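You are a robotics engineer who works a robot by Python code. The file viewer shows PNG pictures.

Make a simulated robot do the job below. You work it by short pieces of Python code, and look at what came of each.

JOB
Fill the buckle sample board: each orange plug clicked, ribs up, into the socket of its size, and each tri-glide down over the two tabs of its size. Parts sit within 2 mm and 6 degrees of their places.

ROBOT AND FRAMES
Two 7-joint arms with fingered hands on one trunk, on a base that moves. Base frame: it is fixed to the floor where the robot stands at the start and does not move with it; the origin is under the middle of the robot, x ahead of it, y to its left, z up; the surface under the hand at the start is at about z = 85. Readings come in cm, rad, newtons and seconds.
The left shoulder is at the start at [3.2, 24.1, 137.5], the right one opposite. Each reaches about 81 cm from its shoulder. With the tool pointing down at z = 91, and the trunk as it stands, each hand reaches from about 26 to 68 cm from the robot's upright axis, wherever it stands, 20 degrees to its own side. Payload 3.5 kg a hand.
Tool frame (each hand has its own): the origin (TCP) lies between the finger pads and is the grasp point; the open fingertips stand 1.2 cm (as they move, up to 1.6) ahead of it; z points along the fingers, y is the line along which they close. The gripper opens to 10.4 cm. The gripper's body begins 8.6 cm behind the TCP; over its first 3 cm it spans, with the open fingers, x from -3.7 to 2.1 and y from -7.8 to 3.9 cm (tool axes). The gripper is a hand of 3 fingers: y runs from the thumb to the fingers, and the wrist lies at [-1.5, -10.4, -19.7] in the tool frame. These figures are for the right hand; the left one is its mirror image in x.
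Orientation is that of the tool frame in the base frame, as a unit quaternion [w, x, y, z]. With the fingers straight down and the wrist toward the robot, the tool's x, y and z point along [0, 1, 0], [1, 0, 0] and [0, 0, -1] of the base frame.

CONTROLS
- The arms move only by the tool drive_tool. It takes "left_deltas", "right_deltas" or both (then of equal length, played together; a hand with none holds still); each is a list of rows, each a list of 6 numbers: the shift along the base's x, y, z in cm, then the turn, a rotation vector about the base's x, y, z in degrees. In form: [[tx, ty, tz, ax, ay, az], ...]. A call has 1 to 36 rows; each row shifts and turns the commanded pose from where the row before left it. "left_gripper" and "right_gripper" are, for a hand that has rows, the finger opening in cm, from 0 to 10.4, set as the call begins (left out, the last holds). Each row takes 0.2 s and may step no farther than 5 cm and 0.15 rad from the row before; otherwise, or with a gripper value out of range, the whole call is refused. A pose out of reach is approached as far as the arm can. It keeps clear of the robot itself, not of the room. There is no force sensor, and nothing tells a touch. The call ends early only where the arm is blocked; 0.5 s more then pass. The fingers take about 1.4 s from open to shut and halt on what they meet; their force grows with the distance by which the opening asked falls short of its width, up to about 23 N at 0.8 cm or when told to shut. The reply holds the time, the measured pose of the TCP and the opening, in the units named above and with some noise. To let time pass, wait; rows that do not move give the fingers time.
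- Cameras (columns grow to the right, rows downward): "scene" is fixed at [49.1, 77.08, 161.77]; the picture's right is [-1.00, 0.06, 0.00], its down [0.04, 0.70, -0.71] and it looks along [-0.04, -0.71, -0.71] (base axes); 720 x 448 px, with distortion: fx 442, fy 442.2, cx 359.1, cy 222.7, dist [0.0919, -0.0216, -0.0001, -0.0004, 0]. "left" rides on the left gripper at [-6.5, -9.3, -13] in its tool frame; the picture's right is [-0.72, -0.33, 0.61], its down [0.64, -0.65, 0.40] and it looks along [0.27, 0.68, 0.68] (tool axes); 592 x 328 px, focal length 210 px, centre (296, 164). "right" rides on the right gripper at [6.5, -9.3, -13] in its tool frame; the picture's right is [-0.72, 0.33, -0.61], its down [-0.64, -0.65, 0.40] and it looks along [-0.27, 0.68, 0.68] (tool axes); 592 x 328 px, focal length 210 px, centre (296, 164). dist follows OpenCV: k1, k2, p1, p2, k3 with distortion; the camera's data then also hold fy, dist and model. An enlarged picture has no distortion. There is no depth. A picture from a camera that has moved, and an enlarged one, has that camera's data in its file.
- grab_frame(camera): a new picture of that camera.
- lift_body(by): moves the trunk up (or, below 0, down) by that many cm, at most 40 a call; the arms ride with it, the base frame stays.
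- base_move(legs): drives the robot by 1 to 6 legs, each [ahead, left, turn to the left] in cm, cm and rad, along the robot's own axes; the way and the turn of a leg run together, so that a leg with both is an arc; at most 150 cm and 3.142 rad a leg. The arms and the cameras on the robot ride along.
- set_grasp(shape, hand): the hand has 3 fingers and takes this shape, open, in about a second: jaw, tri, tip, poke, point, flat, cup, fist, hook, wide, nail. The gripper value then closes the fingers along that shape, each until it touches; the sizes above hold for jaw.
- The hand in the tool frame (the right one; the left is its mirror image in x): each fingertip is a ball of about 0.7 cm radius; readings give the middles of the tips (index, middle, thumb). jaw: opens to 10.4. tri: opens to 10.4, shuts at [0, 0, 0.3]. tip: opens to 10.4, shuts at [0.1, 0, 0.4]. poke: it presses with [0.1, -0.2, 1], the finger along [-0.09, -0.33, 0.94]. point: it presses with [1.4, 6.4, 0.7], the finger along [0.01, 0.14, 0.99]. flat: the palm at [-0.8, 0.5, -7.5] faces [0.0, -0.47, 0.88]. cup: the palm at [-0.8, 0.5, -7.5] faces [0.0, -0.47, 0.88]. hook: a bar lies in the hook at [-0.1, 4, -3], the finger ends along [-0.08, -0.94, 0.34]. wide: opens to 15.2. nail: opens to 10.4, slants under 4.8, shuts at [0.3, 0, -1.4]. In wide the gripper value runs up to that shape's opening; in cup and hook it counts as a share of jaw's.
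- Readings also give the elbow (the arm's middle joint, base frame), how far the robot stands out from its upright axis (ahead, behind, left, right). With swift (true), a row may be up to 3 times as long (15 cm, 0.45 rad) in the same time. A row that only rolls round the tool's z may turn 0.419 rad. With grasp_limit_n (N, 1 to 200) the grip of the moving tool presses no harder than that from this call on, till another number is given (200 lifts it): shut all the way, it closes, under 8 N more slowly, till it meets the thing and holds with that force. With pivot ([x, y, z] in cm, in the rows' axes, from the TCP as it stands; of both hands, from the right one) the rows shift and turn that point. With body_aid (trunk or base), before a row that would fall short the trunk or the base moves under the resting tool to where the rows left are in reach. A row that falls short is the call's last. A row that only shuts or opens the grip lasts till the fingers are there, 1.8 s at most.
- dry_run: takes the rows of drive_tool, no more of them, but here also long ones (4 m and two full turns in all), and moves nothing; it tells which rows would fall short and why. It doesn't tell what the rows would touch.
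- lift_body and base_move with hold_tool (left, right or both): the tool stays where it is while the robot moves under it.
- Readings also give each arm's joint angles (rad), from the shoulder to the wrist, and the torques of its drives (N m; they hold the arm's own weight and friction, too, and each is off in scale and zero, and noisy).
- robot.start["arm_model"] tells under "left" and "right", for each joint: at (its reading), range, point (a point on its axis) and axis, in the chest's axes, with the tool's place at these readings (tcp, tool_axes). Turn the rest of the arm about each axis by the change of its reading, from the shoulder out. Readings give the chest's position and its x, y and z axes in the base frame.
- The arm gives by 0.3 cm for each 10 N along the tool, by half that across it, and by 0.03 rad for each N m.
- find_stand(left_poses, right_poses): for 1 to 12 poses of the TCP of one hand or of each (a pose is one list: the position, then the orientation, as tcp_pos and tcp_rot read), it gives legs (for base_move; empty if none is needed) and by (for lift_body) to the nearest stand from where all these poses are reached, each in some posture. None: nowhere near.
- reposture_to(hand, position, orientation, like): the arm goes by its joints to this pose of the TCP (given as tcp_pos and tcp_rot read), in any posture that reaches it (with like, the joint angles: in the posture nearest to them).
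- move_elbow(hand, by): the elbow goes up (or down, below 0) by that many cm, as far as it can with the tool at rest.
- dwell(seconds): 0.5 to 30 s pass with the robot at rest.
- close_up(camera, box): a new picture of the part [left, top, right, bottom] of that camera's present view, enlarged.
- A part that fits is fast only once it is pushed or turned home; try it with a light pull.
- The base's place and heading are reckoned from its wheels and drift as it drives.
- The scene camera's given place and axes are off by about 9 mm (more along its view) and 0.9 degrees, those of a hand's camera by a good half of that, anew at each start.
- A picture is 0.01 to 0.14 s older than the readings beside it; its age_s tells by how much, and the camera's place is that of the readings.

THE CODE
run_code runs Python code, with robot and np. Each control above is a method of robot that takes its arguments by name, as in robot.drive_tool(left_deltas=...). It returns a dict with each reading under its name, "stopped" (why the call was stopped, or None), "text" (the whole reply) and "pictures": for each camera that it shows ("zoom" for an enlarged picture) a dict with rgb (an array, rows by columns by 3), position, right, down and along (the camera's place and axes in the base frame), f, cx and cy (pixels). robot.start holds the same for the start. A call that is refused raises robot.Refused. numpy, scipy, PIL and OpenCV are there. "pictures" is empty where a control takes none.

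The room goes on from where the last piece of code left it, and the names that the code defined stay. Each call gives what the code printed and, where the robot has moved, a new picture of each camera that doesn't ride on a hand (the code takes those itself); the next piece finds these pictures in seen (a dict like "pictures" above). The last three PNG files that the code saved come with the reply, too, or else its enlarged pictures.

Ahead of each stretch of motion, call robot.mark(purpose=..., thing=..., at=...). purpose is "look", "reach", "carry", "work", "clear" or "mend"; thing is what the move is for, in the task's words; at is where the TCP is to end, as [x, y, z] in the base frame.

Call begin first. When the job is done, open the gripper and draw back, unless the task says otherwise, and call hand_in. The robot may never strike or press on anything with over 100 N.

Request:
begin()

```text
The code runs in /workdir/runs/start0.
t: 0.0
left_tcp_pos: [42.72, 13.86, 113.11]
left_tcp_rot: [0.0, 0.707, 0.707, 0.0]
left_opening: 10.34
left_shape: jaw
left_fingertips: [[-0.51, 5.79, 0.29], [1.09, 5.97, 0.44], [-0.01, -5.92, 0.19]]
left_joint angles: [0.445, 0.058, -0.37, 2.229, -0.035, -1.991, 0.358]
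left_joint torques: [8.93, -1.45, 0.81, 3.14, -0.13, 0.63, 0.04]
left_elbow: [17.81, 24.8, 111.05]
right_tcp_pos: [39.32, -21.14, 105.51]
right_tcp_rot: [0.0, 0.707, 0.708, 0.0]
right_opening: 10.37
right_shape: jaw
right_fingertips: [[0.61, 5.83, 0.34], [-1.15, 5.94, 0.37], [0.01, -5.91, 0.2]]
right_joint angles: [0.129, 0.346, -0.253, 2.32, 0.152, -1.695, 0.417]
right_joint torques: [7.18, 2.86, 1.41, 4.31, -0.18, 0.45, 0.09]
right_elbow: [8.7, -33.16, 109.29]
trunk travel left (down, up): [-46.9, 28.5]
robot x, y, heading: [-0.19, 0.25, -0.0]
stands out: [50.3, 24.0, 31.0, 40.0]
chest position: [1.11, -0.02, 137.51]
chest axes: [[0.9995, 0.0, -0.032], [0.0, 1.0, 0.0], [0.032, 0.0, 0.9995]]
at 0 s; pictures: scene
```

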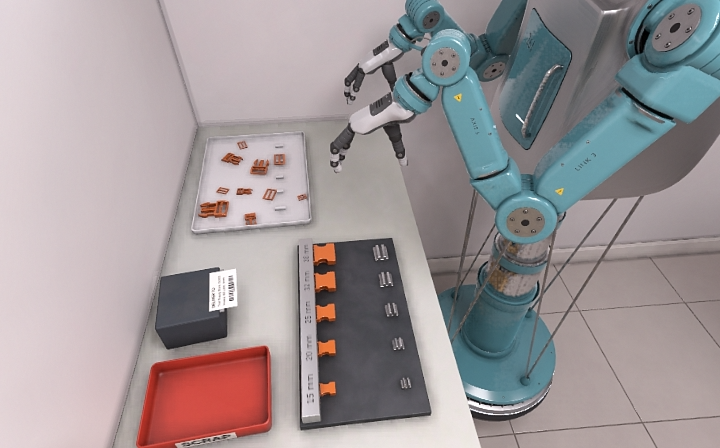

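```python
from PIL import Image
import cv2
print(robot.start.keys())
print({k:v for k,v in robot.start['pictures']['scene'].items() if k!='rgb'})
def save(p,name,s=1):
    im=Image.fromarray(p['rgb'] if isinstance(p,dict) else p)
    if s!=1: im=im.resize((int(im.width*s),int(im.height*s)),Image.LANCZOS)
    im.save(name)
r=robot.close_up(camera='scene',box=[185,120,325,240]); z1=r['pictures']['zoom']; save(z1,'a.png')
print({k:v for k,v in z1.items() if k!='rgb'},z1['rgb'].shape)
r=robot.close_up(camera='scene',box=[280,230,440,440]); z2=r['pictures']['zoom']; save(z2,'b.png')
print(z2['rgb'].shape)
print(robot.start['arm_model'])
```

```text
dict_keys(['stopped', 'text', 't', 'left_tcp_pos', 'left_tcp_rot', 'left_opening', 'left_shape', 'left_fingertips', 'left_joint angles', 'left_joint torques', 'left_elbow', 'right_tcp_pos', 'right_tcp_rot', 'right_opening', 'right_shape', 'right_fingertips', 'right_joint angles', 'right_joint torques', 'right_elbow', 'trunk travel left (down, up)', 'robot x, y, heading', 'stands out', 'chest position', 'chest axes', 'pictures', 'arm_model'])
{'position': array([ 49.1 ,  77.08, 161.77]), 'right': array([-0.9984,  0.0574,  0.    ]), 'down': array([ 0.0405,  0.7044, -0.7087]), 'along': array([-0.0407, -0.7075, -0.7055]), 'f': 442.0, 'cx': 359.1, 'cy': 222.7, 'fy': 442.2, 'dist': array([ 0.0919, -0.0216, -0.0001, -0.0004,  0.    ]), 'model': 'radial', 'age_s': 0.078}
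{'position': array([ 49.1 ,  77.08, 161.77]), 'right': array([-0.9984,  0.0574,  0.    ]), 'down': array([ 0.0405,  0.7044, -0.7087]), 'along': array([-0.0407, -0.7075, -0.7055]), 'f': 1666.0, 'cx': 747.5, 'cy': 384.7, 'age_s': 0.078} (450, 720, 3)
(450, 720, 3)
{'left': {'at': [0.44558, 0.05707, -0.36966, 2.22948, -0.03456, -1.99229, 0.35849], 'range': [[-1.15192, 2.96706], [-0.40143, 2.56563], [-2.56563, 2.56563], [0.03491, 2.51327], [-2.86234, 2.86234], [-2.00713, 2.00713], [-3.00197, 3.00197]], 'point': [[2.0, 17.35, 0.0], [2.0, 24.05, 0.0], [5.89, 24.57, -8.15], [17.42, 24.73, -26.07], [23.54, 21.38, -19.83], [31.28, 15.32, -3.65], [34.73, 15.32, -7.94]], 'axis': [[0.0, -1.0, 0.0], [0.9024, 0.0, 0.4309], [-0.4302, -0.057, 0.9009], [-0.3031, -0.9309, -0.2036], [-0.4091, 0.3201, -0.8545], [-0.2733, -0.9364, -0.22], [-0.6271, 0.0, 0.779]], 'slides': [False, False, False, False, False, False, False], 'tcp': [42.35, 13.81, -23.03], 'tool_axes': [[0.0, 1.0, 0.0], [0.9995, 0.0, 0.032], [0.032, 0.0, -0.9995]]}, 'right': {'at': [0.1295, 0.34558, -0.25307, 2.31989, 0.15149, -1.69524, 0.41783], 'range': [[-1.15192, 2.96706], [-0.40143, 2.56563], [-2.56563, 2.56563], [0.03491, 2.51327], [-2.86234, 2.86234], [-2.00713, 2.00713], [-3.00197, 3.00197]], 'point': [[2.0, -17.35, 0.0], [2.0, -24.05, 0.0], [3.1, -27.12, -8.44], [8.45, -33.59, -28.02], [16.21, -30.25, -23.98], [28.1, -22.62, -11.38], [31.55, -22.62, -15.67]], 'axis': [[0.0, -1.0, 0.0], [-0.9916, 0.0, -0.1291], [0.1215, -0.3387, -0.933], [0.206, -0.9109, 0.3575], [0.6284, 0.4032, 0.6653], [0.3168, -0.9137, 0.2545], [0.6271, 0.0004, -0.779]], 'slides': [False, False, False, False, False, False, False], 'tcp': [39.17, -21.1, -30.76], 'tool_axes': [[-0.0008, 1.0, -0.0001], [0.9995, 0.0008, 0.032], [0.032, -0.0001, -0.9995]]}}
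at 0 s; pictures: a.png, b.png
```

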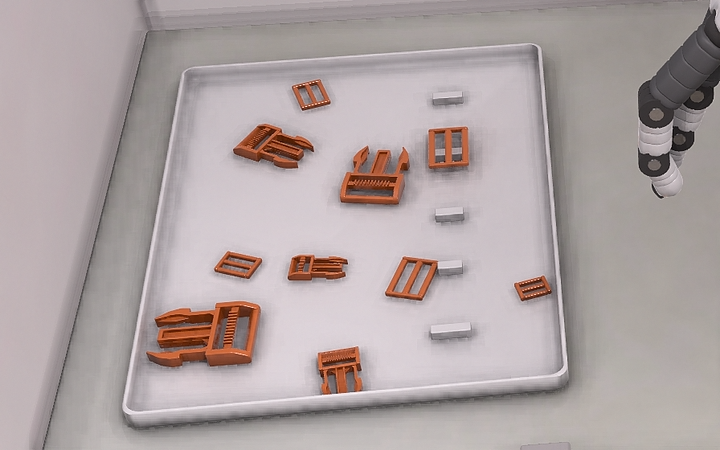

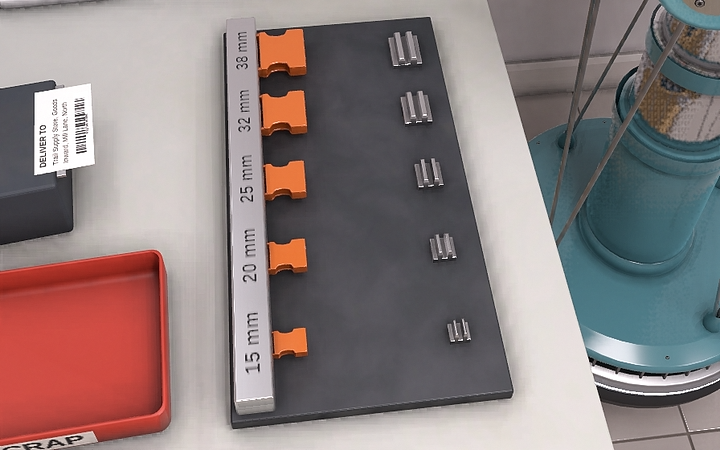

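```python
for c in ['left','right']:
    r=robot.grab_frame(camera=c); p=r['pictures'][c]; save(p,c+'.png',2)
    print({k:v for k,v in p.items() if k!='rgb'})
    globals()['s_'+c]=p
```

```text
{'position': array([ 33.37,   7.27, 126.06]), 'right': array([-0.3271, -0.72  , -0.612 ]), 'down': array([-0.6538,  0.6401, -0.4035]), 'along': array([ 0.6822,  0.2682, -0.6802]), 'f': 210.3, 'cx': 296.0, 'cy': 164.0, 'age_s': 0.048}
{'position': array([ 30.12, -14.53, 118.55]), 'right': array([ 0.3266, -0.7204,  0.6118]), 'down': array([-0.6522, -0.6403, -0.4058]), 'along': array([ 0.684 , -0.2665, -0.679 ]), 'f': 210.3, 'cx': 296.0, 'cy': 164.0, 'age_s': 0.048}
at 0 s; pictures: left.png, right.png
```

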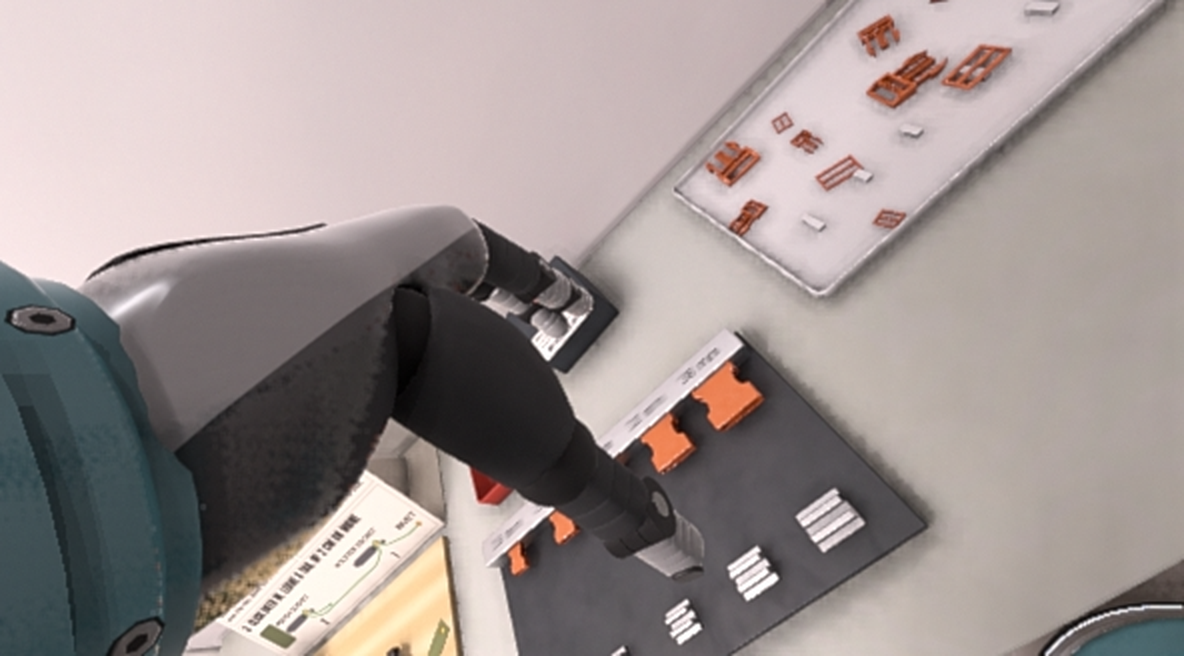

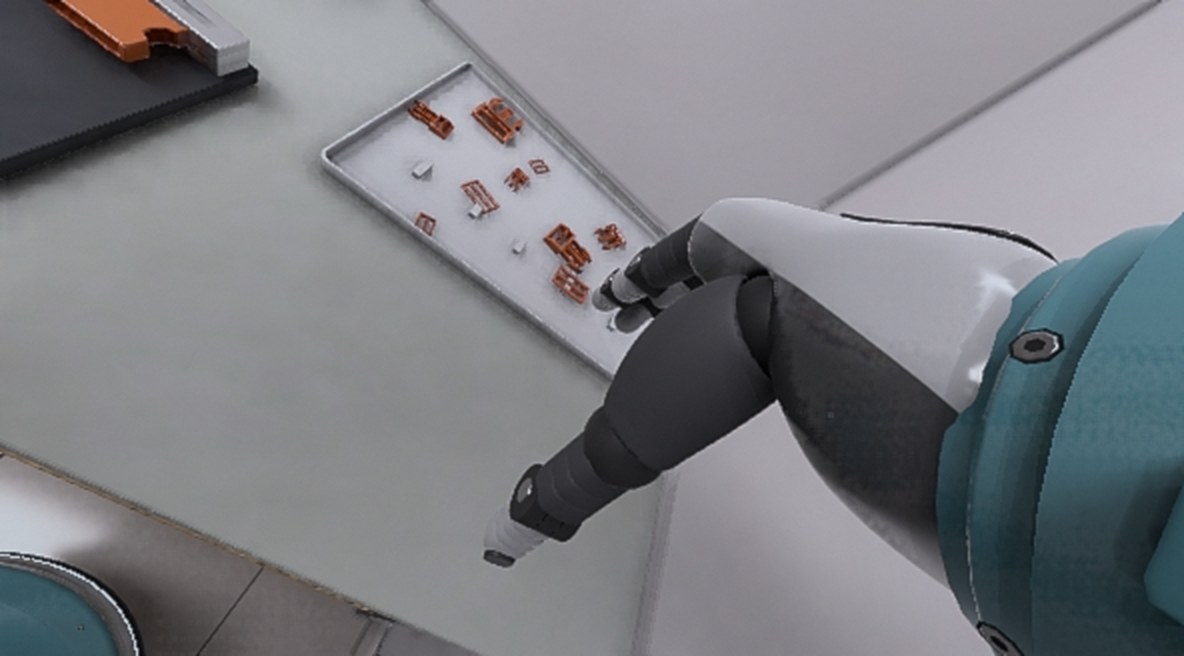

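```python
def zoom(cam,box,name=None):
    r=robot.close_up(camera=cam,box=[float(b) for b in box]); z=r['pictures']['zoom']
    if name: save(z,name)
    return z
z=zoom('left',[80,220,250,328],'a.png');print(z['rgb'].shape,z['f'])
z=zoom('left',[330,160,440,290],'b.png');print(z['rgb'].shape,z['f'])
z=zoom('left',[335,0,535,140],'c.png');print(z['rgb'].shape,z['f'])
```

```text
(328, 592, 3) 638.8
(328, 592, 3) 530.7
(328, 592, 3) 492.8
at 0 s; pictures: a.png, b.png, c.png
```

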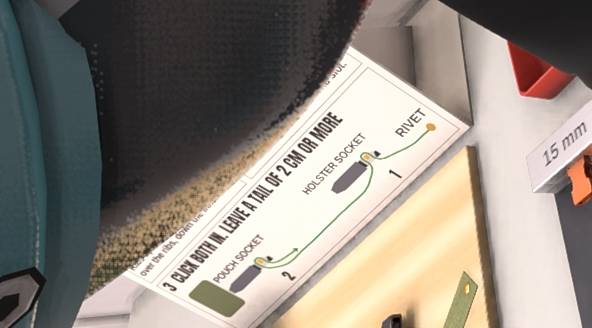

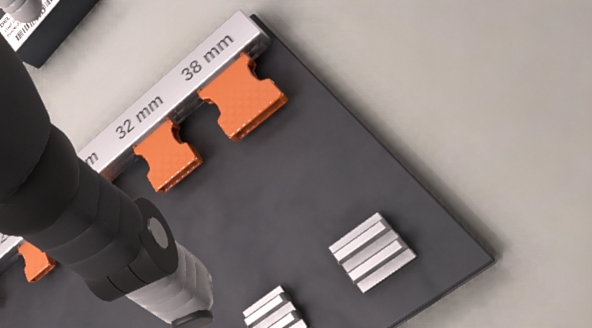

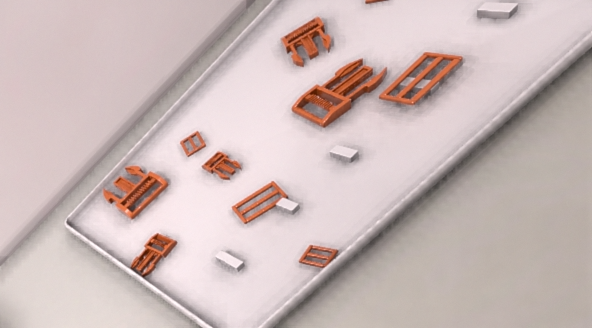

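```python
zt1=zoom('scene',[200,130,300,192.5]);save(zt1,'a.png',2);print(zt1['f'])
zt2=zoom('scene',[190,170,290,232.5]);save(zt2,'b.png',2)
zt3=zoom('scene',[230,165,330,227.5]);save(zt3,'c.png',2)
```

```text
3190.8
at 0 s; pictures: a.png, b.png, c.png
```

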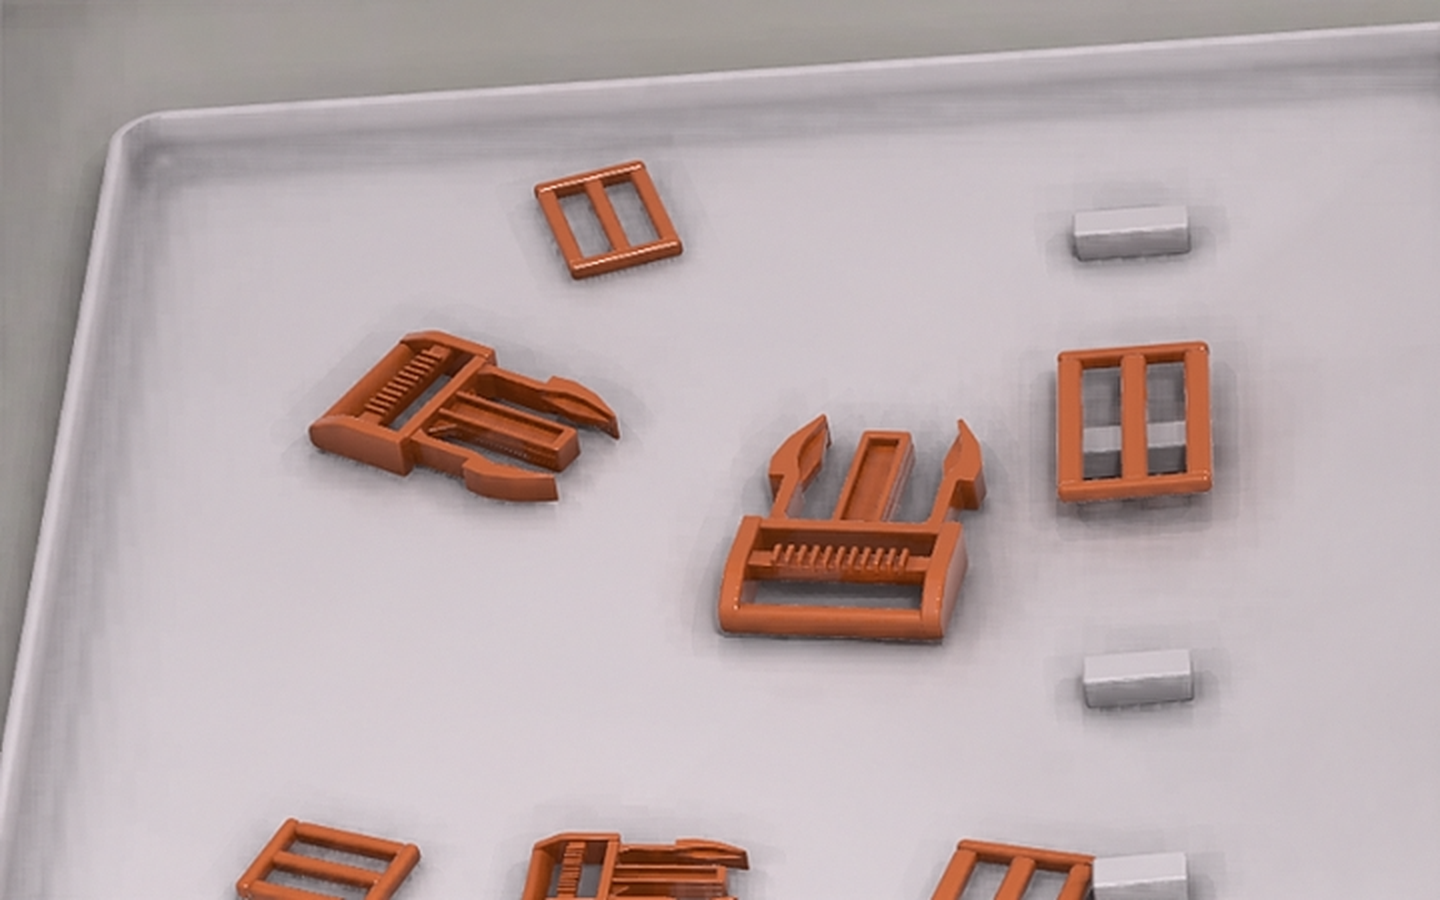

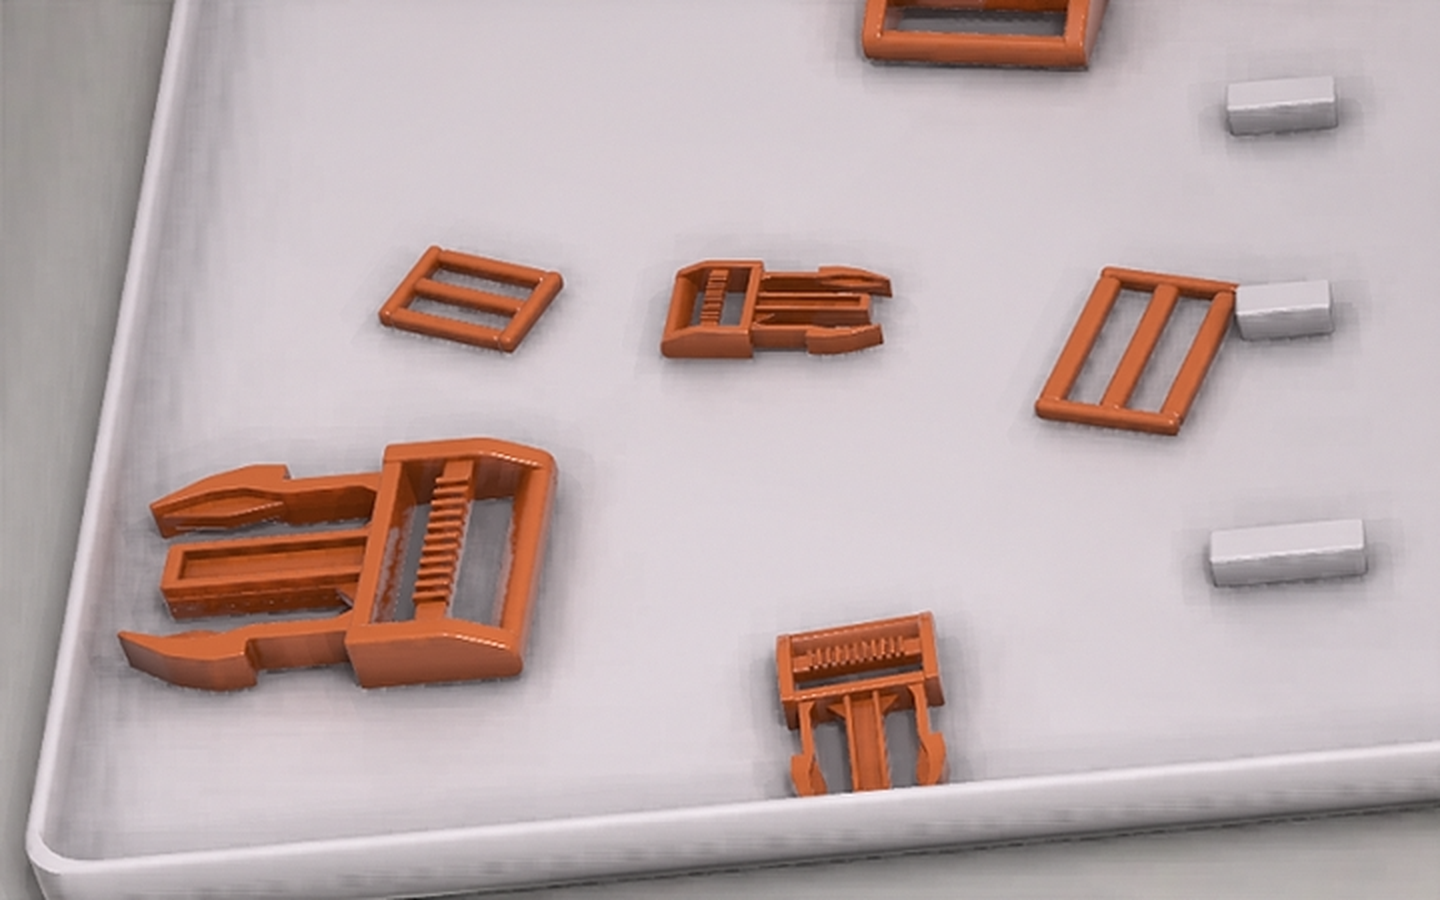

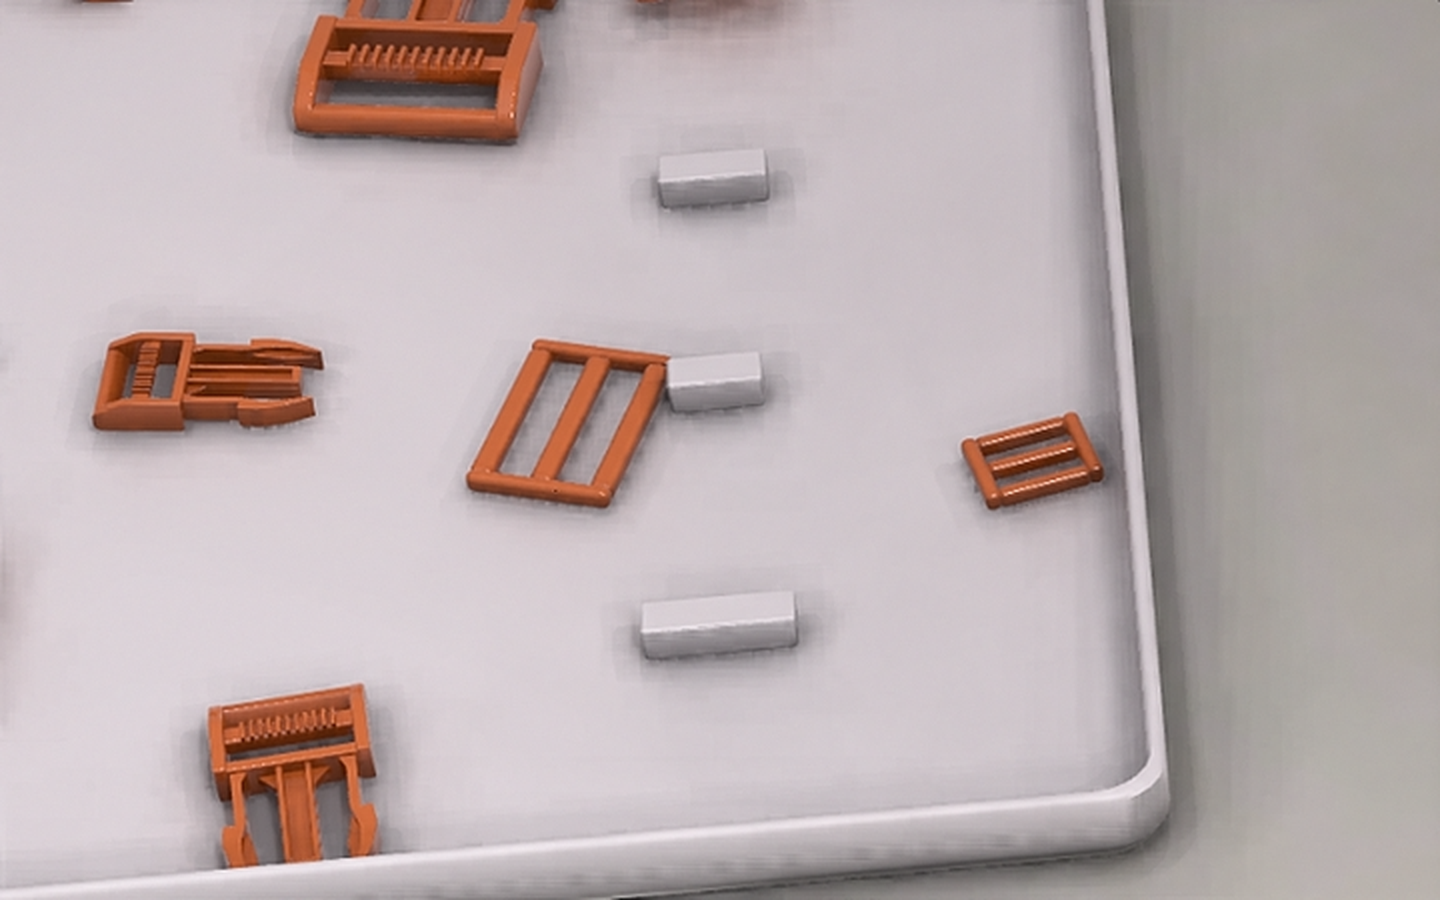

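```python
zb1=zoom('scene',[290,230,410,305]);save(zb1,'a.png',2);print(zb1['f'])
zb2=zoom('scene',[295,290,415,365]);save(zb2,'b.png',2)
zb3=zoom('scene',[298,355,438,440]);save(zb3,'c.png',2)
```

```text
2656.8
at 0 s; pictures: a.png, b.png, c.png
```

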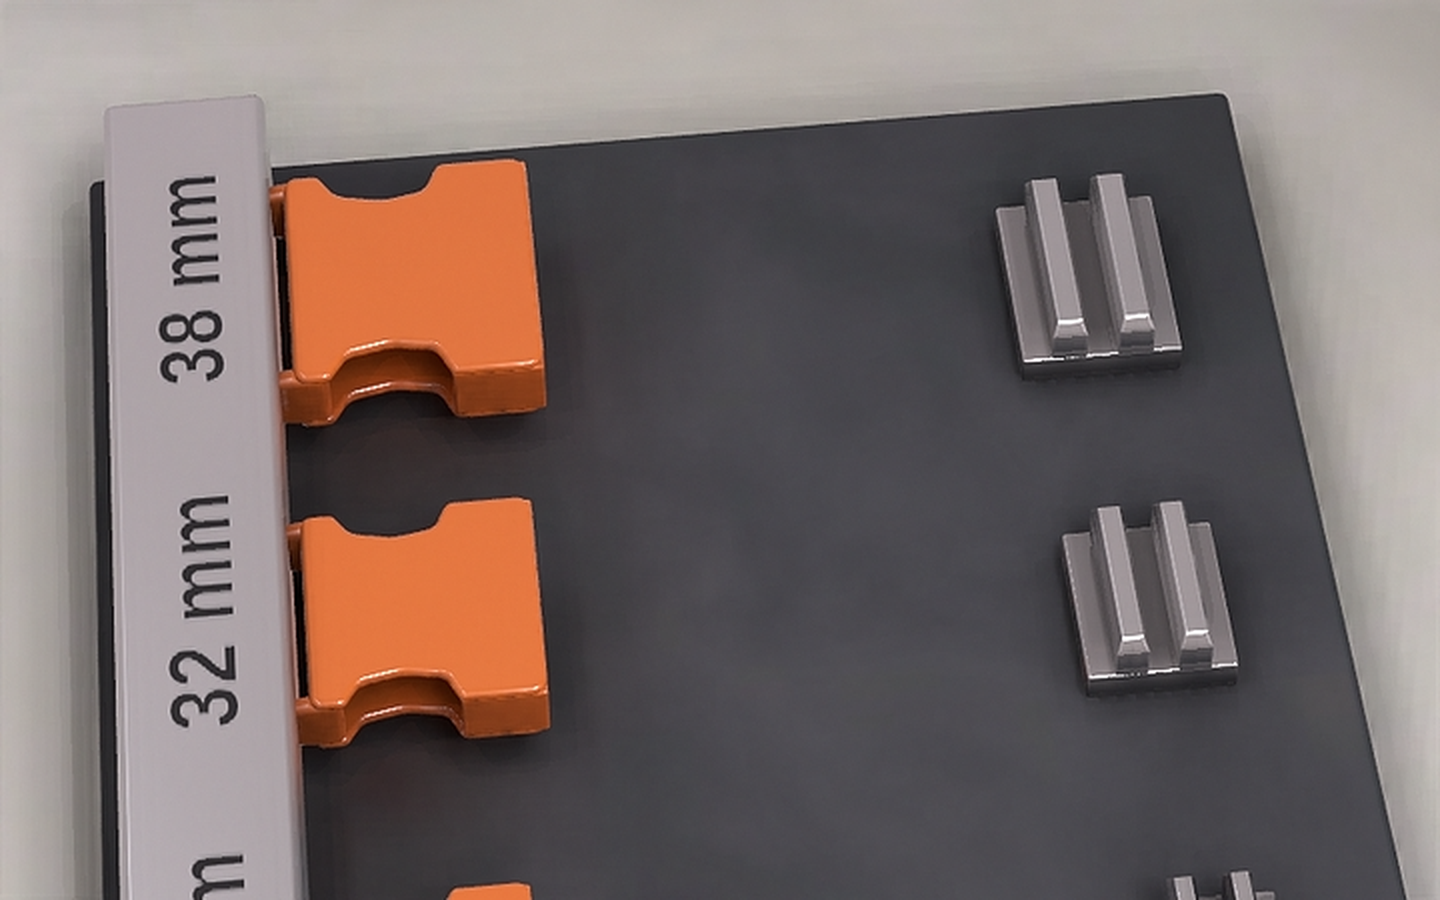

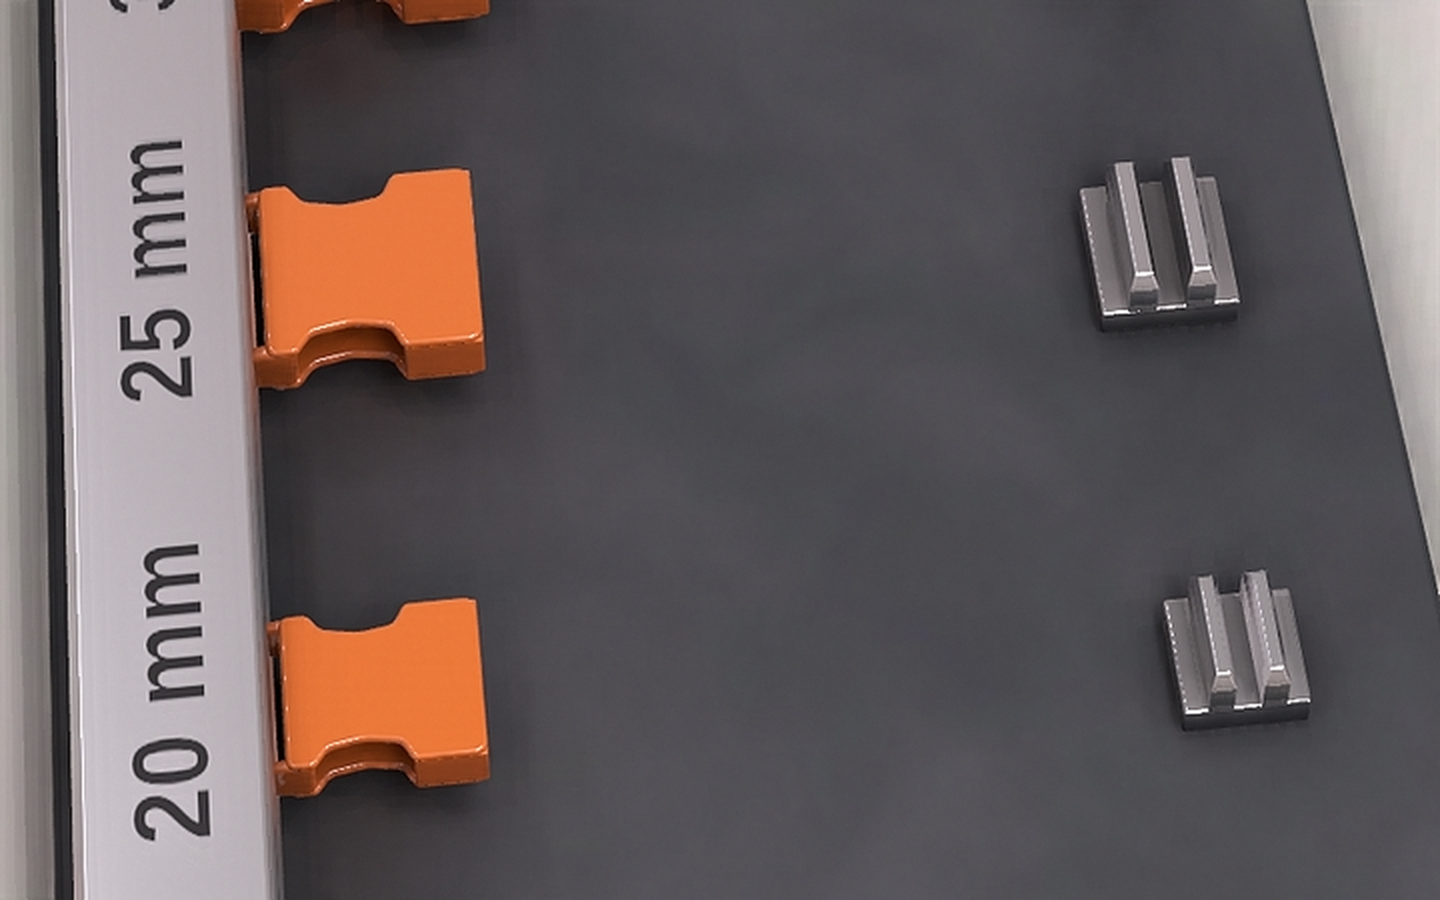

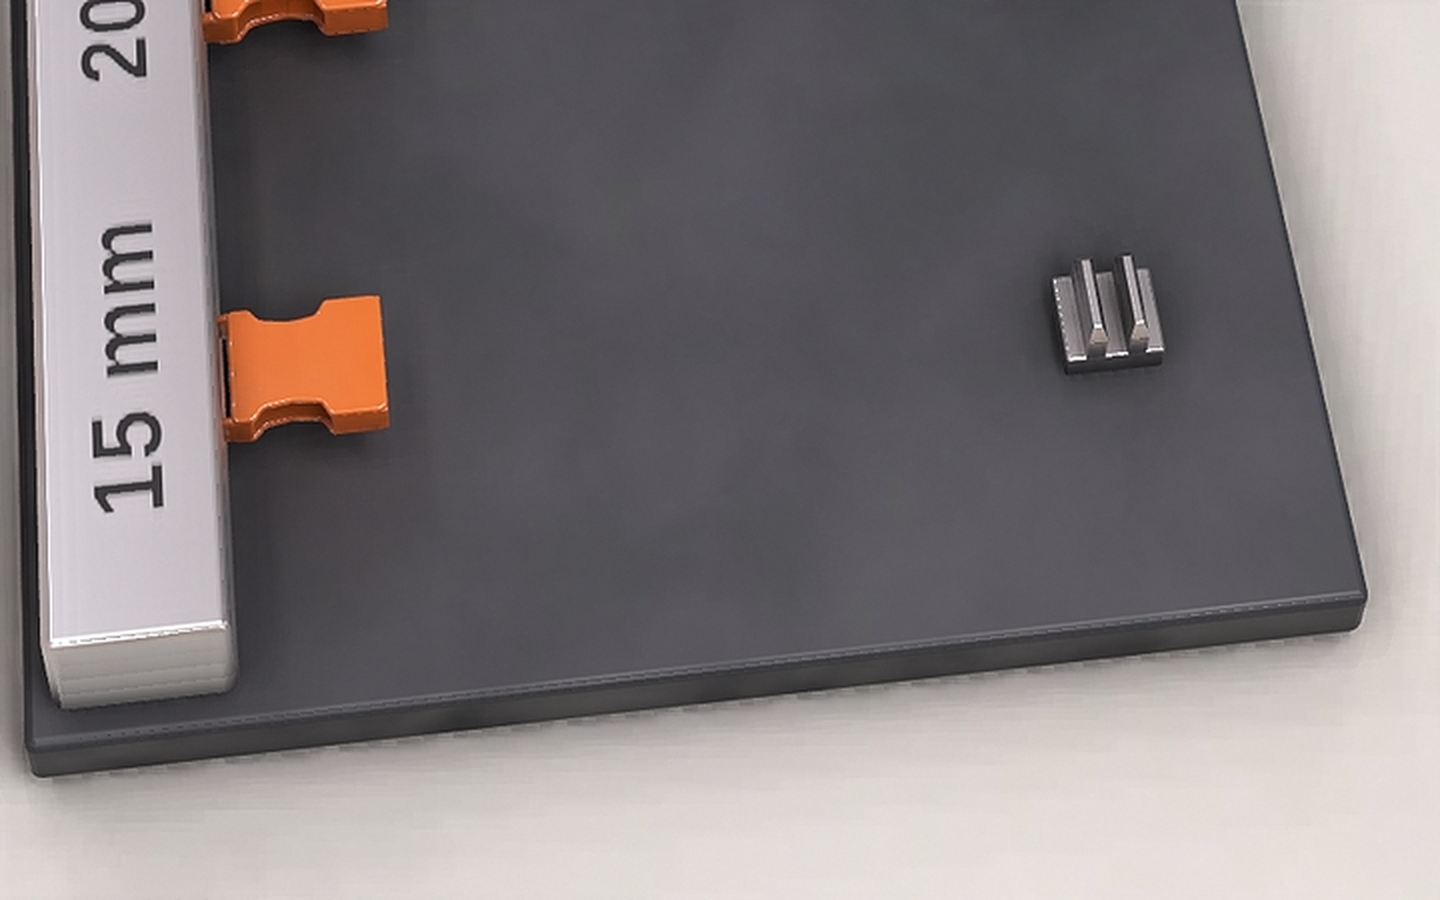

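```python
from scipy.spatial.transform import Rotation as Rot
from scipy.optimize import least_squares
np.set_printoptions(precision=2,suppress=True,linewidth=150)
def ray(p,u,v,s=1):
    u=(u+0.5)/s-0.5; v=(v+0.5)/s-0.5
    d=p['right']*(u-p['cx'])/p['f']+p['down']*(v-p['cy'])/p.get('fy',p['f'])+p['along']
    return np.array(p['position']),d/np.linalg.norm(d)
def onz(p,u,v,z,s=1):
    o,d=ray(p,u,v,s); return o+d*(z-o[2])/d[2]
def tri(rs):
    A=np.zeros((3,3));b=np.zeros(3)
    for o,d in rs:
        M=np.eye(3)-np.outer(d,d);A+=M;b+=M@o
    X=np.linalg.solve(A,b)
    return X,[float(np.linalg.norm(np.cross(X-o,d))) for o,d in rs]
print('board corners',onz(zb1,1226,96,86,2),onz(zb1,92,184,86,2),onz(zb3,1364,597,86,2),onz(zb3,28,748,86,2))
for n,z,pts in [('s38',zb1,[(524,160),(544,366)]),('s32',zb1,[(529,498),(548,690)]),('s25',zb2,[(469,169),(484,340)]),('s20',zb2,[(475,599),(488,752)]),('s15',zb3,[(380,296),(388,408)])]:
    a=[onz(z,*q,88,2) for q in pts];print(n,a,np.linalg.norm(a[0]-a[1]))
for n,z,pts in [('t38',zb1,[(996,208),(1152,197),(1182,350),(1021,360)]),('t32',zb1,[(1061,535),(1210,523),(1238,668),(1086,680)]),('t25',zb2,[(1079,189),(1214,178),(1239,303),(1101,315)]),('t20',zb2,[(1163,601),(1287,590),(1309,703),(1182,713)]),('t15',zb3,[(1051,278),(1148,269),(1164,352),(1064,361)])]:
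    a=np.array([onz(z,*q,86.5,2) for q in pts]);print(n,a.mean(0),np.linalg.norm(a-np.roll(a,1,0),axis=1))
G={'gA':(zt1,[(535,186),(642,160),(684,250),(574,277)],85.6),'gB':(zt1,[(1058,352),(1208,340),(1212,486),(1058,497)],86.5),'gC':(zt2,[(433,245),(565,273),(513,348),(378,318)],85.6),'gD':(zt3,[(536,339),(672,356),(610,503),(466,484)],85.6),'gE':(zt3,[(961,441),(1075,411),(1104,475),(990,505)],85.6)}
for n,(z,pts,h) in G.items():
    a=np.array([onz(z,*q,h,2) for q in pts]);print(n,a.mean(0),np.linalg.norm(a-np.roll(a,1,0),axis=1),a[:,:2].tolist())
P={'pA':(zt1,[(495,350),(403,437),(310,428),(405,338),(615,415),(555,480)]),'pB':(zt1,[(745,517),(962,523),(943,620),(718,615),(825,415),(962,420)]),'pC':(zt2,[(762,262),(750,332),(662,345),(680,268),(890,276),(880,325)]),'pD':(zt2,[(386,447),(346,635),(520,655),(555,455),(150,507),(118,633)]),'pE':(zt3,[(214,775),(370,750),(363,685),(209,708),(230,865),(375,850)])}
for n,(z,pts) in P.items():
    a=np.array([onz(z,*q,86.3,2) for q in pts]);print(n,a[:4].mean(0),np.linalg.norm(a[0]-a[1]),a[4:].mean(0))
print('tray',onz(zt2,30,850,87,2),onz(zt3,1165,790,87,2),onz(zt1,120,120,87,2))
```

```text
board corners [37.28  6.58 86.  ] [59.31  7.63 86.  ] [35.25 46.75 86.  ] [57.09 47.92 86.  ]
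s38 [array([50.96,  9.32, 88.  ]), array([50.68, 14.4 , 88.  ])] 5.090115208945214
s32 [array([51.  , 17.44, 88.  ]), array([50.75, 21.67, 88.  ])] 4.234841554023945
s25 [array([51.13, 25.63, 88.  ]), array([50.95, 28.96, 88.  ])] 3.330542658855255
s20 [array([51.18, 33.64, 88.  ]), array([51.03, 36.26, 88.  ])] 2.6216688780194204
s15 [array([51.24, 41.61, 88.  ]), array([51.15, 43.55, 88.  ])] 1.9397335704521461
t38 [40.47 11.55 86.5 ] [3.8  2.99 3.84 3.  ]
t32 [40.09 19.19 86.5 ] [3.24 2.71 3.26 2.69]
t25 [39.69 26.78 86.5 ] [2.5  2.3  2.49 2.31]
t20 [39.3  34.37 86.5 ] [1.97 1.99 1.99 2.  ]
t15 [38.91 41.94 86.5 ] [1.48 1.69 1.49 1.72]
gA [ 77.06 -33.58  85.6 ] [3.49 2.24 3.5  2.27] [[78.72347212807256, -34.80848387504318], [76.63450998652526, -35.622356252847794], [75.38387185859806, -32.356726086556705], [77.49970938787168, -31.541406611256292]]
gB [ 65.63 -24.92  86.5 ] [4.72 2.94 4.77 2.94] [[67.28211772257127, -27.166727508909304], [64.34672760715402, -27.39691982430054], [63.97958749773152, -22.639965462293986], [66.91742497783699, -22.462207666707485]]
gC [ 79.54 -13.29  85.6 ] [2.12 2.71 2.14 2.75] [[80.48673188797136, -14.775303930530441], [77.94685246542981, -13.838069444544303], [78.57592570879065, -11.791607143939174], [81.15032771740312, -12.76633374042791]]
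gD [ 67.28 -11.17  85.6 ] [4.04 2.6  4.06 2.7 ] [[68.11196701299254, -13.458931377192357], [65.58675761358923, -12.835371182645858], [66.3949595449223, -8.857848358707614], [69.00873546739915, -9.517142068100455]]
gE [58.91 -9.64 85.6 ] [1.86 2.15 1.87 2.12] [[60.21302285961952, -10.175435523509876], [58.18531824211538, -10.880927384274429], [57.615895107480036, -9.104386767207629], [59.62490177411551, -8.415229662453186]]
pA [ 80.1  -26.99  86.3 ] 3.099878296449668 [ 76.28 -24.84  86.3 ]
pB [ 70.9  -20.73  86.3 ] 4.20383012144261 [ 70.38 -25.47  86.3 ]
pC [ 74.89 -12.05  86.3 ] 1.9366732994532754 [ 71.8 -11.9  86.3]
pD [78.56 -5.77 86.3 ] 4.801201330351072 [83.94 -5.5  86.3 ]
pE [71.23 -2.58 86.3 ] 2.609855356988288 [70.65  0.54 86.3 ]
tray [84.    1.96 87.  ] [56.24  0.47 87.  ] [ 87.  -35.6  87. ]
at 0 s; pictures: none, as the robot has not moved
```

```python
def Rtool(psi,tilt=0,roll=0):
    R0=np.array([[0,1,0],[1,0,0],[0,0,-1]],float).T
    return Rot.from_euler('z',psi,degrees=True).as_matrix()@R0@Rot.from_euler('xy',[tilt,roll],degrees=True).as_matrix()
def q_of(R):
    q=Rot.from_matrix(R).as_quat(); return [q[3],q[0],q[1],q[2]]
def R_of(q): return Rot.from_quat([q[1],q[2],q[3],q[0]]).as_matrix()
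def pose(x,y,z,psi): return [x,y,z]+[float(a) for a in q_of(Rtool(psi))]
def fs(**k):
    try:
        r=robot.find_stand(**k); return r['text']
    except robot.Refused as e: return 'REF '+str(e)
print(fs(right_poses=[pose(78.5,-5.8,86.5,93),pose(49,11.8,87.5,93)]))
print(fs(right_poses=[pose(78.5,-5.8,86.5,93),pose(49,11.8,87.5,93),pose(71,-20.7,86.5,-6),pose(49,19.5,87.5,93),pose(39,42,87,93),pose(77,-33.5,86,110)]))
print(fs(left_poses=[pose(80,-27,86.5,60),pose(49,27,87.5,-87)]))
print(fs(left_poses=[pose(75,-12,86.5,87),pose(49,42,87.5,-87)]))
print(fs(left_poses=[pose(71,-2.6,86.5,10),pose(49,35,87.5,-87)]))
print(fs(right_poses=[pose(80,-27,86.5,-120),pose(49,27,87.5,93)]))
print(fs(right_poses=[pose(75,-12,86.5,-93),pose(49,42,87.5,93)]))
sc=robot.start['pictures']['scene']
print(onz(sc,392,150,85),onz(sc,480,440,85),onz(sc,197,125,85),onz(sc,125,400,85))
zoom('scene',[380,200,640,440],'a.png');zoom('scene',[315,90,435,185],'b.png');
```

```text
legs: [[7.5, -15.0, 0.0], [0.0, 0.0, 1.047]]
by: -30.0
legs: [[7.5, -15.0, 0.0], [0.0, 0.0, 1.047]]
by: -30.0
legs: [[7.5, -15.0, 0.0], [0.0, 0.0, -1.047]]
by: -20.0
legs: None
by: None
legs: [[0.0, 0.0, -0.262]]
by: -40.0
legs: [[7.5, -15.0, 0.0], [0.0, 0.0, 1.047]]
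by: -30.0
legs: [[0.0, 0.0, 1.047]]
by: -40.0
[ 33.24 -29.68  85.  ] [27.69 51.9  85.  ] [ 93.37 -46.58  85.  ] [88.22 41.75 85.  ]
at 0 s; pictures: scene, a.png, b.png
```

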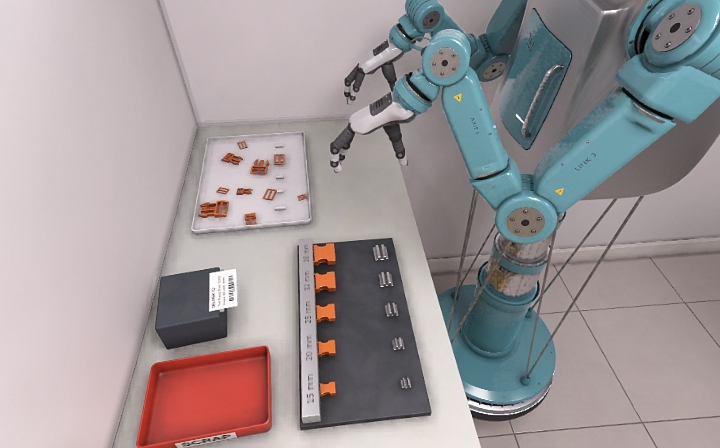

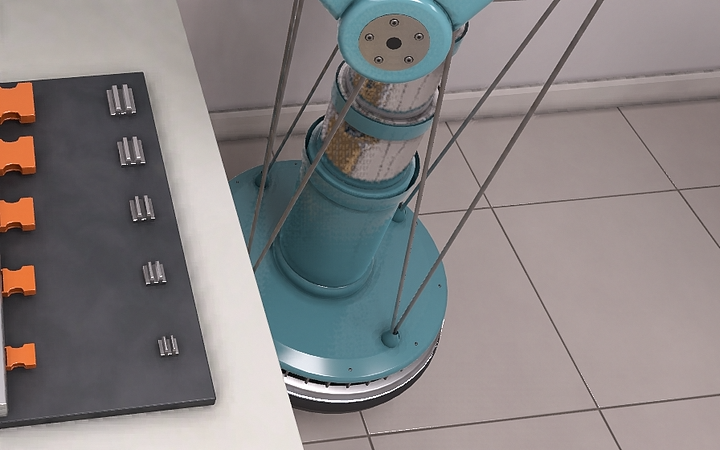

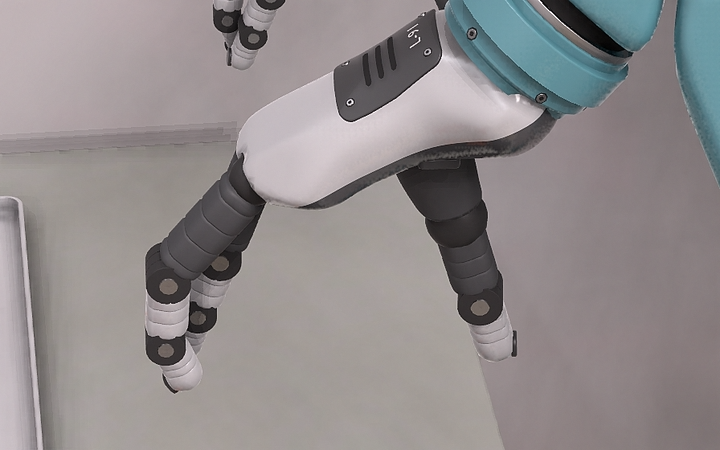

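```python
AM=robot.start['arm_model']
def rodr(a,t):
    K=np.array([[0,-a[2],a[1]],[a[2],0,-a[0]],[-a[1],a[0],0]])
    return np.eye(3)+np.sin(t)*K+(1-np.cos(t))*K@K
MD={h:dict(at=np.array(AM[h]['at']),rg=np.array(AM[h]['range']),pt=np.array(AM[h]['point']),ax=np.array(AM[h]['axis'])/np.linalg.norm(AM[h]['axis'],axis=1)[:,None],tcp=np.array(AM[h]['tcp']),R=np.array(AM[h]['tool_axes']).T) for h in AM}
def fk(h,q,full=False):
    m=MD[h];R=np.eye(3);t=np.zeros(3);P=[];A=[]
    for i in range(7):
        P.append(R@m['pt'][i]+t);A.append(R@m['ax'][i])
        Ri=rodr(m['ax'][i],q[i]-m['at'][i]);t=t+R@(m['pt'][i]-Ri@m['pt'][i]);R=R@Ri
    p=R@m['tcp']+t;Rr=R@m['R']
    if full: return p,Rr,np.array(P),np.array(A)
    return p,Rr
def chest(x,y,th,z):
    Rz=rodr([0,0,1],th);Rc=Rz@rodr([0,1,0],0.032)
    return np.array([x,y,0])+Rz@np.array([1.2,0,z]),Rc
def ik(h,ch,p,R,q0,it=60,margin=0.03):
    c,Rc=ch;pl=Rc.T@(np.array(p)-c);Rl=Rc.T@R;q=np.array(q0,float);rg=MD[h]['rg']
    for k in range(it):
        pp,RR,P,A=fk(h,q,True)
        e=np.r_[(pl-pp)/20,Rot.from_matrix(Rl@RR.T).as_rotvec()]
        if np.linalg.norm(e)<1e-3: return q,True
        J=np.vstack([np.cross(A,pp-P).T/20,A.T])
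        w=np.ones(7)
        for _ in range(2):
            Jw=J*w; dq=w*(Jw.T@np.linalg.solve(Jw@Jw.T+1e-3*np.eye(6),e))
            w=np.where(((q<=rg[:,0]+margin+1e-6)&(dq<0))|((q>=rg[:,1]-margin-1e-6)&(dq>0)),0,w)
        dq*=min(1,0.4/np.abs(dq).max())
        q=np.clip(q+dq,rg[:,0]+margin,rg[:,1]-margin)
    return q,False
S=robot.start
for h in AM:
    p,R,P,A=fk(h,S[h+'_joint angles'],True);Rc=np.array(S['chest axes']).T
    print(Rc@p+S['chest position'],S[h+'_tcp_pos'],np.linalg.norm(P[3]-P[1]),np.linalg.norm(P[5]-P[3]))
rng=np.random.default_rng(0)
def solve(h,ch,p,R,n=6):
    sols=[]
    for k in range(n):
        q0=MD[h]['at'] if k==0 else rng.uniform(MD[h]['rg'][:,0]*0.6,MD[h]['rg'][:,1]*0.6)
        q,ok=ik(h,ch,p,R,q0)
        if ok: sols.append(q)
        if ok and k==0: break
    return sols
import time;t0=time.time()
pts={'pA':(80,-27),'pB':(71,-20.7),'pC':(75,-12),'pD':(78.5,-5.8),'pE':(71,-2.6),'gA':(77,-33.6),'gE':(59,-9.6),'s38':(49,12),'s15':(50,42.5),'t38':(40.5,11.5),'t15':(39,42)}
for st in [(7.5,-15,1.047,107.5),(7.5,-8,0.6,115)]:
  print(st)
  for n,xy in pts.items():
    print(n,[psi for psi in range(-150,211,30) if solve('right',chest(*st),[*xy,87],Rtool(psi),3)])
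print(time.time()-t0)
```

```text
[ 42.72  13.82 113.1 ] [42.72, 13.86, 113.11] 30.296595405412955 27.987570494921716
[ 39.26 -21.13 105.5 ] [39.32, -21.14, 105.51] 30.29413313337366 27.98844421672142
(7.5, -15, 1.047, 107.5)
pA [-120, -90, -60, -30, 0, 30, 60, 90, 120]
pB [-150, -120, -90, -60, -30, 0, 30, 60, 90, 120, 150, 180, 210]
pC [-150, -120, -90, -60, -30, 0, 30, 60, 90, 120, 150, 180, 210]
pD [-90, -60, -30, 0, 30, 60, 90, 120]
pE [-150, -120, -90, -60, -30, 0, 30, 60, 90, 120, 150, 180, 210]
gA [-150, -120, -90, -60, -30, 0, 30, 60, 90, 120]
gE [-150, -120, -90, -60, -30, 60, 90, 120, 150, 180, 210]
s38 [-150, -120, -60, 30, 60, 90, 120, 150, 180, 210]
s15 []
t38 [-150, -120, 30, 60, 90, 120, 150, 180, 210]
t15 [60, 90]
(7.5, -8, 0.6, 115)
pA [-90, -60, -30, 0, 30, 60]
pB [-150, -120, -90, -60, -30, 0, 30, 60, 90, 120, 150, 210]
pC [-90, -60, -30, 0, 30, 60, 90]
pD [-60, -30, 0, 30, 60, 90]
pE [-90, -60, -30, 0, 30, 60, 90, 120]
gA [-120, -90, -60, -30, 0, 30, 60, 90]
gE [-150, -120, -90, -60, -30, 0, 30, 60, 90, 120, 150, 180, 210]
s38 [-150, 0, 30, 60, 90, 120, 150, 180, 210]
s15 []
t38 [-150, -120, 30, 60, 90, 120, 150, 180, 210]
t15 []
6.584076642990112
at 0 s; pictures: none, as the robot has not moved
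```

```python
zw=zoom('scene',[420,220,720,300],'a.png')
zc=zoom('scene',[150,90,420,200],'b.png')
zr=zoom('right',[0,200,360,328],'c.png')
print(fs(right_poses=[pose(88,-5.8,86.5,180)]))
print(fs(right_poses=[pose(88,-5.8,86.5,90)]))
print(fs(right_poses=[pose(88,-5.8,86.5,0)]))
```

```text
legs: None
by: None
legs: None
by: None
legs: [[7.5, -15.0, 0.0], [0.0, 0.0, 1.047]]
by: -30.0
at 0 s; pictures: scene, a.png, b.png, c.png
```

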